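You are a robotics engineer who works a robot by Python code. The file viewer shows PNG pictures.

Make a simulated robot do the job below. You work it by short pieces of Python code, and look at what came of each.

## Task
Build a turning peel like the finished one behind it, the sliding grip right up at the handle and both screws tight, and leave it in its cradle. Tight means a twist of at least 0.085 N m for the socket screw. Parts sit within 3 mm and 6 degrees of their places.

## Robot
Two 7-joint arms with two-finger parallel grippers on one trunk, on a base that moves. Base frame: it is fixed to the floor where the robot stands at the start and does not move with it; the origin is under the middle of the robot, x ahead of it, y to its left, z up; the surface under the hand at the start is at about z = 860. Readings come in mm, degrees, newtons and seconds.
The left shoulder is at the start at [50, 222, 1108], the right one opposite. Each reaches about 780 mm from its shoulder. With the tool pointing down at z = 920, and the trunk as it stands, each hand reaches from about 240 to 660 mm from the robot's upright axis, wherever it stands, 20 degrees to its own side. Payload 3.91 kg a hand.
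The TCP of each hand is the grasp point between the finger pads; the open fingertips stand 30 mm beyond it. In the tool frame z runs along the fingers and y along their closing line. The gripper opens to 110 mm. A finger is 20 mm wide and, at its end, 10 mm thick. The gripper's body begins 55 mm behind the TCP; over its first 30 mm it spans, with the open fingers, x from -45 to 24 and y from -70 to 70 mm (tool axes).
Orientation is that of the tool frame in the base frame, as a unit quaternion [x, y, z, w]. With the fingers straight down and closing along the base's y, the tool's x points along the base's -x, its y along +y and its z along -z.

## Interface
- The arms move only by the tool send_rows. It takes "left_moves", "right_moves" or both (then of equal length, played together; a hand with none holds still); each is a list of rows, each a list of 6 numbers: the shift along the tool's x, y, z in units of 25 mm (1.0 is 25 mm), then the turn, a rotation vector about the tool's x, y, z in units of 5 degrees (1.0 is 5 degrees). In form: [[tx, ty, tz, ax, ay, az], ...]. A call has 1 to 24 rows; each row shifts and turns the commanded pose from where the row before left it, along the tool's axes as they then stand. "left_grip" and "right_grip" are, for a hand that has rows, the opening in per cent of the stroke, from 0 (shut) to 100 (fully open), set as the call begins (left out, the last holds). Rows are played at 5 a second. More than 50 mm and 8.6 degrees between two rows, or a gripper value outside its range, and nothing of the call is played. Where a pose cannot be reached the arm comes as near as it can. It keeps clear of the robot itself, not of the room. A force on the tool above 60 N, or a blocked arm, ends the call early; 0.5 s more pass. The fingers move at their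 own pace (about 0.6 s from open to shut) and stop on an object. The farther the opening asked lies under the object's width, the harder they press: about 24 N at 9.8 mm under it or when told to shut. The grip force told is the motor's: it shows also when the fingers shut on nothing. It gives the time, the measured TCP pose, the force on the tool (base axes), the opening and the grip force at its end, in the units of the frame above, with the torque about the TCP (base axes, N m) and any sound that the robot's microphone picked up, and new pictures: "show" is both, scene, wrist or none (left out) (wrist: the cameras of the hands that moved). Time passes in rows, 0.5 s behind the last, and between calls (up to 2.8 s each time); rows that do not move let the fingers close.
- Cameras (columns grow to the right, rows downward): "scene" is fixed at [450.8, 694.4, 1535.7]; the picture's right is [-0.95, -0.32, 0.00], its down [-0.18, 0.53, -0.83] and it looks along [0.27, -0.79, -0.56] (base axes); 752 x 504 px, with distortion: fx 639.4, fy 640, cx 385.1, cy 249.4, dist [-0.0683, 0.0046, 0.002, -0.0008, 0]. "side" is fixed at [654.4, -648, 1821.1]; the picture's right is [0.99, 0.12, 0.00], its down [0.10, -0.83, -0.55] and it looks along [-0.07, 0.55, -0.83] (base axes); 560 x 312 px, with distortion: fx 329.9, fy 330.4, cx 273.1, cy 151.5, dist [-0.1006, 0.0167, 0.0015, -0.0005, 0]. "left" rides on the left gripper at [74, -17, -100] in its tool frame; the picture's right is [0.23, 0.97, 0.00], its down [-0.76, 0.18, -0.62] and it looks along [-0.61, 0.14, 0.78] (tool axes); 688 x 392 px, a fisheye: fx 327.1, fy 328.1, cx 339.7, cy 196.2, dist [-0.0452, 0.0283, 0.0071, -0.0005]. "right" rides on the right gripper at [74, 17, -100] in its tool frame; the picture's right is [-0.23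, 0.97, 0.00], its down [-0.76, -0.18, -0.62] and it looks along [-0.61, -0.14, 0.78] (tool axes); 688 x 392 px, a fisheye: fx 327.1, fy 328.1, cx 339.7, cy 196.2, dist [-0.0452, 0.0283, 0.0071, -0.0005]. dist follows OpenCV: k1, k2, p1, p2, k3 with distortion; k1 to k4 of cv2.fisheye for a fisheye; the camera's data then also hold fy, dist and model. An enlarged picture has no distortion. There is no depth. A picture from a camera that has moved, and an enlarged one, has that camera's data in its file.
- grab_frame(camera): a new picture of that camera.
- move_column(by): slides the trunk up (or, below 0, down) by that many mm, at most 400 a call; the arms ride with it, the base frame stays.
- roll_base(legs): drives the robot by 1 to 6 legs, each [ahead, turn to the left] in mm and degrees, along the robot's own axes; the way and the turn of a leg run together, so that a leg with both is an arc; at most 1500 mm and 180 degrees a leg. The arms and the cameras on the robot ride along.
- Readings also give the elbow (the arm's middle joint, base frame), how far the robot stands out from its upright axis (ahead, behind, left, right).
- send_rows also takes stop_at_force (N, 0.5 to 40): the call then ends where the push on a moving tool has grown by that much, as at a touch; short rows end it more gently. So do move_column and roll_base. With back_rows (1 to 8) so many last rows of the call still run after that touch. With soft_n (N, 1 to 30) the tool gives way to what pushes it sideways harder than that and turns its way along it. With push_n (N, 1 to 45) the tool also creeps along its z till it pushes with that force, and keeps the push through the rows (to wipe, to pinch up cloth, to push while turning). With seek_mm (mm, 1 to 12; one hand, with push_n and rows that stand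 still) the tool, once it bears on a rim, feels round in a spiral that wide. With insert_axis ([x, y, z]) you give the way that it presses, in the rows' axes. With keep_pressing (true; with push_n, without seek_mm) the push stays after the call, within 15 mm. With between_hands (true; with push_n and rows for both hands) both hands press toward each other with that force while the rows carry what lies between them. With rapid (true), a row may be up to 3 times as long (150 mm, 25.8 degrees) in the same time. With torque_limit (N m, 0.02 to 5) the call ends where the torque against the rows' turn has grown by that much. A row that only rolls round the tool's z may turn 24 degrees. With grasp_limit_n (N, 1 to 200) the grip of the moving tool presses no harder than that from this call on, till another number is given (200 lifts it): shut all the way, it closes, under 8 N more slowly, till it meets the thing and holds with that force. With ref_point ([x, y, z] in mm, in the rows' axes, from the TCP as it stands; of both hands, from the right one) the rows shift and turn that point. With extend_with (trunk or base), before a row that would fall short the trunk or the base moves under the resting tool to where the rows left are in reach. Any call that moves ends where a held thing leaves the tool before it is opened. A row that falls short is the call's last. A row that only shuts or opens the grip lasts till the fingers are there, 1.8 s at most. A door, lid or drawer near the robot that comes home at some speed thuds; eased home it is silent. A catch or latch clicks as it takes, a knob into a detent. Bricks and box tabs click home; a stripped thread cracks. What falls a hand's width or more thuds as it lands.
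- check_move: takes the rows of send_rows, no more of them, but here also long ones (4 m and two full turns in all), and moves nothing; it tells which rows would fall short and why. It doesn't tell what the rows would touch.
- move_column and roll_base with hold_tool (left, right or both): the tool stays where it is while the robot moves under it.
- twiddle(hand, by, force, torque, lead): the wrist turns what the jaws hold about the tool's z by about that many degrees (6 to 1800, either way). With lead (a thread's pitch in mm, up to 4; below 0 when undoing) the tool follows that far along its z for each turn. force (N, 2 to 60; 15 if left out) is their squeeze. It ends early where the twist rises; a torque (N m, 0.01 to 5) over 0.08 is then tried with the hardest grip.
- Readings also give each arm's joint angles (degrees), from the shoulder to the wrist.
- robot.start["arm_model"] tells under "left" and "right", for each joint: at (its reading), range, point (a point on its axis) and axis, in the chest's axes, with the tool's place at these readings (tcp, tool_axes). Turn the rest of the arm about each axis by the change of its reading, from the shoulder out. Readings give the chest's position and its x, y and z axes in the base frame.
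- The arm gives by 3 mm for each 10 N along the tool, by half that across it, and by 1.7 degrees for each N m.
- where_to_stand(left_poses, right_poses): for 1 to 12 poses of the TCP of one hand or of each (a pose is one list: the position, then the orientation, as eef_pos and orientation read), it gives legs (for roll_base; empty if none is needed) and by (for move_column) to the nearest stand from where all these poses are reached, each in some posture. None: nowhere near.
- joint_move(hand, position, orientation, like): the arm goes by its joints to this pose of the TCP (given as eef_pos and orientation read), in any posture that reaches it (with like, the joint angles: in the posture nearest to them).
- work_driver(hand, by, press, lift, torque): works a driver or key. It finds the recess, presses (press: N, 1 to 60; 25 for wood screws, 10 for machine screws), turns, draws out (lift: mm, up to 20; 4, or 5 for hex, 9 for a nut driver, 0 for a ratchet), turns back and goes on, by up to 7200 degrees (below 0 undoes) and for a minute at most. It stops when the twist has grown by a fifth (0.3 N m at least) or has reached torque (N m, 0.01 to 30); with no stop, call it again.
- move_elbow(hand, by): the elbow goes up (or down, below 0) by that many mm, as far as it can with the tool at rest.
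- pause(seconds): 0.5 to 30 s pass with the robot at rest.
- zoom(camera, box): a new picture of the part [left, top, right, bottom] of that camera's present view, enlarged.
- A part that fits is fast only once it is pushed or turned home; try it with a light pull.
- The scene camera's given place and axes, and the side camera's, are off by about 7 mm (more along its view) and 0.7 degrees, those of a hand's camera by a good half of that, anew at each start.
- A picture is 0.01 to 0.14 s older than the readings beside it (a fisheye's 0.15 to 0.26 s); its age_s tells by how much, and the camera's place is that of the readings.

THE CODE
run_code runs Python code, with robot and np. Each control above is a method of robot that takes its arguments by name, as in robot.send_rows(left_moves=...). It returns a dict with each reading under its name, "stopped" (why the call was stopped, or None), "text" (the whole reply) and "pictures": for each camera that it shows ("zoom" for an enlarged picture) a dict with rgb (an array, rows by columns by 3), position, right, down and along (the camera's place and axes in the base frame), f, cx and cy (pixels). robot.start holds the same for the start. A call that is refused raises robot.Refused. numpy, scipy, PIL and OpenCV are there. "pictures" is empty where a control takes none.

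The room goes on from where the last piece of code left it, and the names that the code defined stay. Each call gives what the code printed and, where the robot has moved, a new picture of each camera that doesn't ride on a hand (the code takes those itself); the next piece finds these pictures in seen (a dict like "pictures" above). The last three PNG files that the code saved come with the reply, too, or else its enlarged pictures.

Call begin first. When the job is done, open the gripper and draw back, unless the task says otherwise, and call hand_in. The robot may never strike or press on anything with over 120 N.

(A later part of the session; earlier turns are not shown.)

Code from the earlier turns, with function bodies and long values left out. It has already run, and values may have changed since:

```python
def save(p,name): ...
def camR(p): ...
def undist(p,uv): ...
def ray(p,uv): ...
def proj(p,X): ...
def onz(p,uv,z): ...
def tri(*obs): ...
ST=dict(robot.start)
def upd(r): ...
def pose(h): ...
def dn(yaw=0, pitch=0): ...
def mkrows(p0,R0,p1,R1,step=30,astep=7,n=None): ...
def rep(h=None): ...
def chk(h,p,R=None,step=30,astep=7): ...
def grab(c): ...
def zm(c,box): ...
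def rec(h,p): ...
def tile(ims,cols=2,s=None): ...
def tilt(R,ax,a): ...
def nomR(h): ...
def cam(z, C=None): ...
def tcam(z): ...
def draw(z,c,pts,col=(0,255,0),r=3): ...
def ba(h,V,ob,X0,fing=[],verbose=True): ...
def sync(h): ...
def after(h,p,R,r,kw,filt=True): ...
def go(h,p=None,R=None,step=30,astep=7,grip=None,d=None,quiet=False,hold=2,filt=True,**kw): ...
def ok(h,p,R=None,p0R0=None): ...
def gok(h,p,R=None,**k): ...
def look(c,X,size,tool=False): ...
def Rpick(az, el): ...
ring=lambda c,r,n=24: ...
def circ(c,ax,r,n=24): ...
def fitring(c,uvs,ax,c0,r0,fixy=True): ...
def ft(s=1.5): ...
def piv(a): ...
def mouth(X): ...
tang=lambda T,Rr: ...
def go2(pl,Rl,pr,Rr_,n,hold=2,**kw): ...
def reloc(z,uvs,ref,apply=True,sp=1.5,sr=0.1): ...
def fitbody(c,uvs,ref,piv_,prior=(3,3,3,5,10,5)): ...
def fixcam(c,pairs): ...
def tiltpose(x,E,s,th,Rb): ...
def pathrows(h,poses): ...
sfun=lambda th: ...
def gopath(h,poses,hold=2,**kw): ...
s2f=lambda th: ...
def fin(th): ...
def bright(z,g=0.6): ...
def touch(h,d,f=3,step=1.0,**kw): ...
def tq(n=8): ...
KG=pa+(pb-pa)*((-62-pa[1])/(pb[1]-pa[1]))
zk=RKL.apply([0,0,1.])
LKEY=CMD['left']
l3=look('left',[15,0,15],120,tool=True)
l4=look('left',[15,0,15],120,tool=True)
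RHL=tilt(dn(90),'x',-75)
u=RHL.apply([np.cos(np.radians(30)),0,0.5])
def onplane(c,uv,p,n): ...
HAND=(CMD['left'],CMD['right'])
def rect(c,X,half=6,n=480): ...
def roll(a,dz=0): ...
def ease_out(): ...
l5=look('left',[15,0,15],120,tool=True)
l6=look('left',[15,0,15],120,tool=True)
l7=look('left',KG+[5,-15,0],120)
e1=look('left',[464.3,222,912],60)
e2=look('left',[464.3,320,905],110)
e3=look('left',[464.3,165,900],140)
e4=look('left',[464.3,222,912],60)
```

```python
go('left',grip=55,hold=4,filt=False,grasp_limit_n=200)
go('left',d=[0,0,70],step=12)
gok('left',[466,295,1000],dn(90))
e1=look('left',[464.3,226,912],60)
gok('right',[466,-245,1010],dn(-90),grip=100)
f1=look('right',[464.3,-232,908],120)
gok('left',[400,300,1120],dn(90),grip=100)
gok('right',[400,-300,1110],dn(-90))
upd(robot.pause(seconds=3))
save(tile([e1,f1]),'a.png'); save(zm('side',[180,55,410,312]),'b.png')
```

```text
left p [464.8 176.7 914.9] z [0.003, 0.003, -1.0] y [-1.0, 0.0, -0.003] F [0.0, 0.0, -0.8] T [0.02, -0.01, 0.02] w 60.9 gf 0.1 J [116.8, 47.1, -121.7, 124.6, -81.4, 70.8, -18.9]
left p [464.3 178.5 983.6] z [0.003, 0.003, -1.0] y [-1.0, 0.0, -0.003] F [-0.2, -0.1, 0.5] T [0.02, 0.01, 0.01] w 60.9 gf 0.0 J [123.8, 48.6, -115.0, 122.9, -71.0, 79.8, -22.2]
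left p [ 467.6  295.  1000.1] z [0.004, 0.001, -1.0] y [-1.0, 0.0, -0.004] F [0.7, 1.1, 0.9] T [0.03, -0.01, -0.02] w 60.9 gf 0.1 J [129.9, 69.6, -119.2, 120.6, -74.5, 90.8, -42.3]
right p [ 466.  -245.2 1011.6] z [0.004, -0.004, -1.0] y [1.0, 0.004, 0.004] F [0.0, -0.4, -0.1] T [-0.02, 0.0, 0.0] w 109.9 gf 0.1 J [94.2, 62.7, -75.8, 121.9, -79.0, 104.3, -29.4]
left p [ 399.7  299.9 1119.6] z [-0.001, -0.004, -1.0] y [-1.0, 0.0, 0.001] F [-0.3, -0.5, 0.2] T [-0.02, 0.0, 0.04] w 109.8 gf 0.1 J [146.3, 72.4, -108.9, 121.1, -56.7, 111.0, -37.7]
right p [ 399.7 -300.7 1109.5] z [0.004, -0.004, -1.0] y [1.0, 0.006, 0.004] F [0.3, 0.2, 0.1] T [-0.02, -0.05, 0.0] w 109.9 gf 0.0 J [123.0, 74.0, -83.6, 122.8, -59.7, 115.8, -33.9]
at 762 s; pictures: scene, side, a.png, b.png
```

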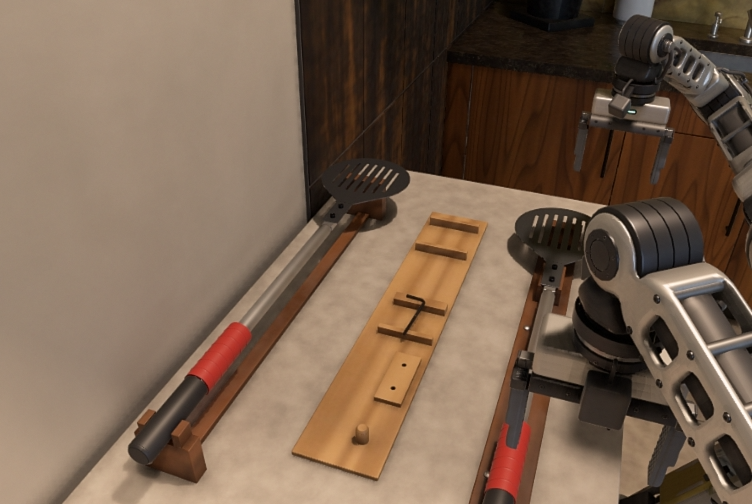

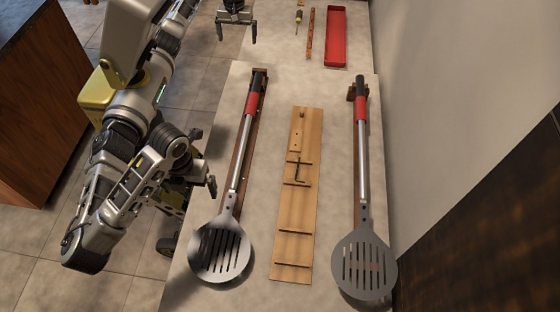

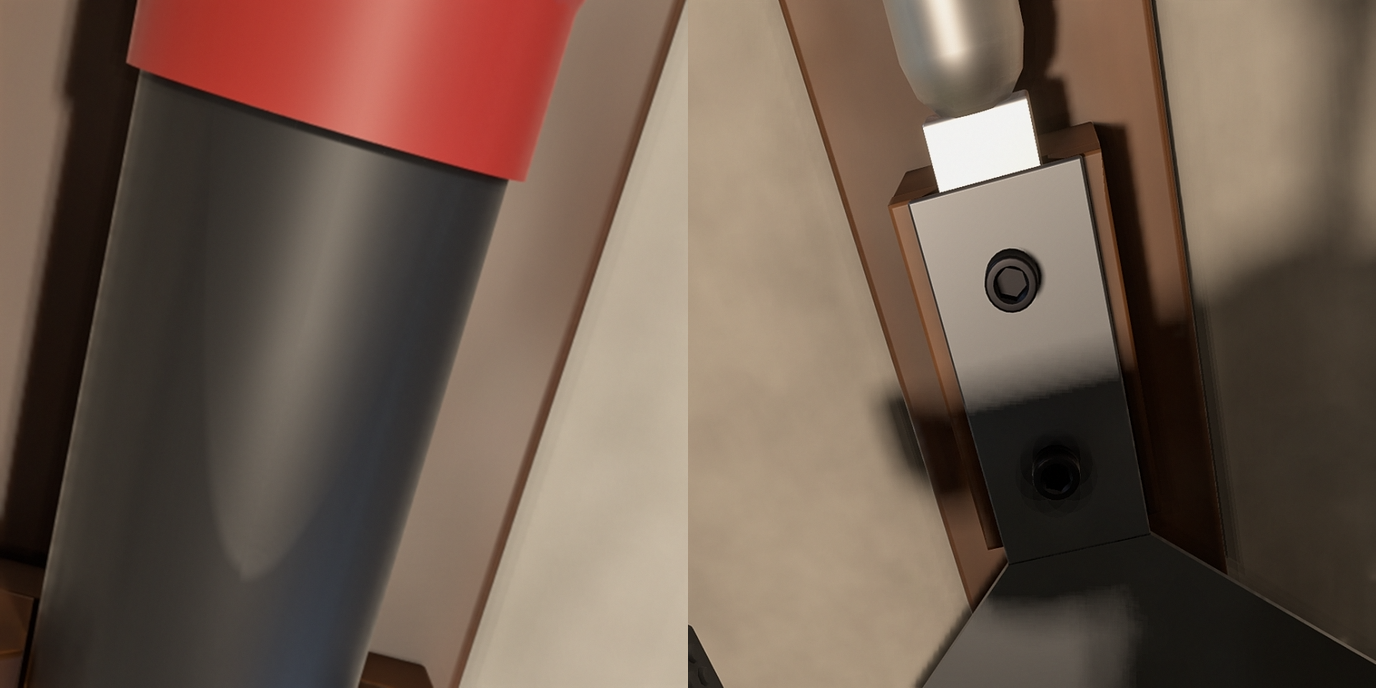

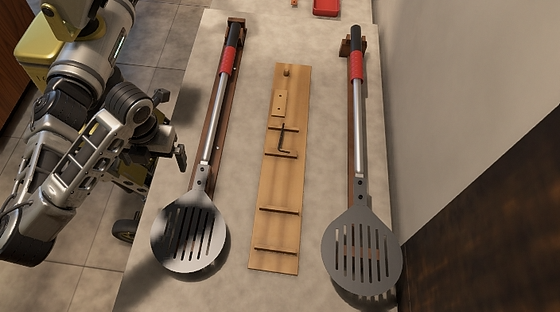

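Request:
hand_in()

```text
Handed in.
```

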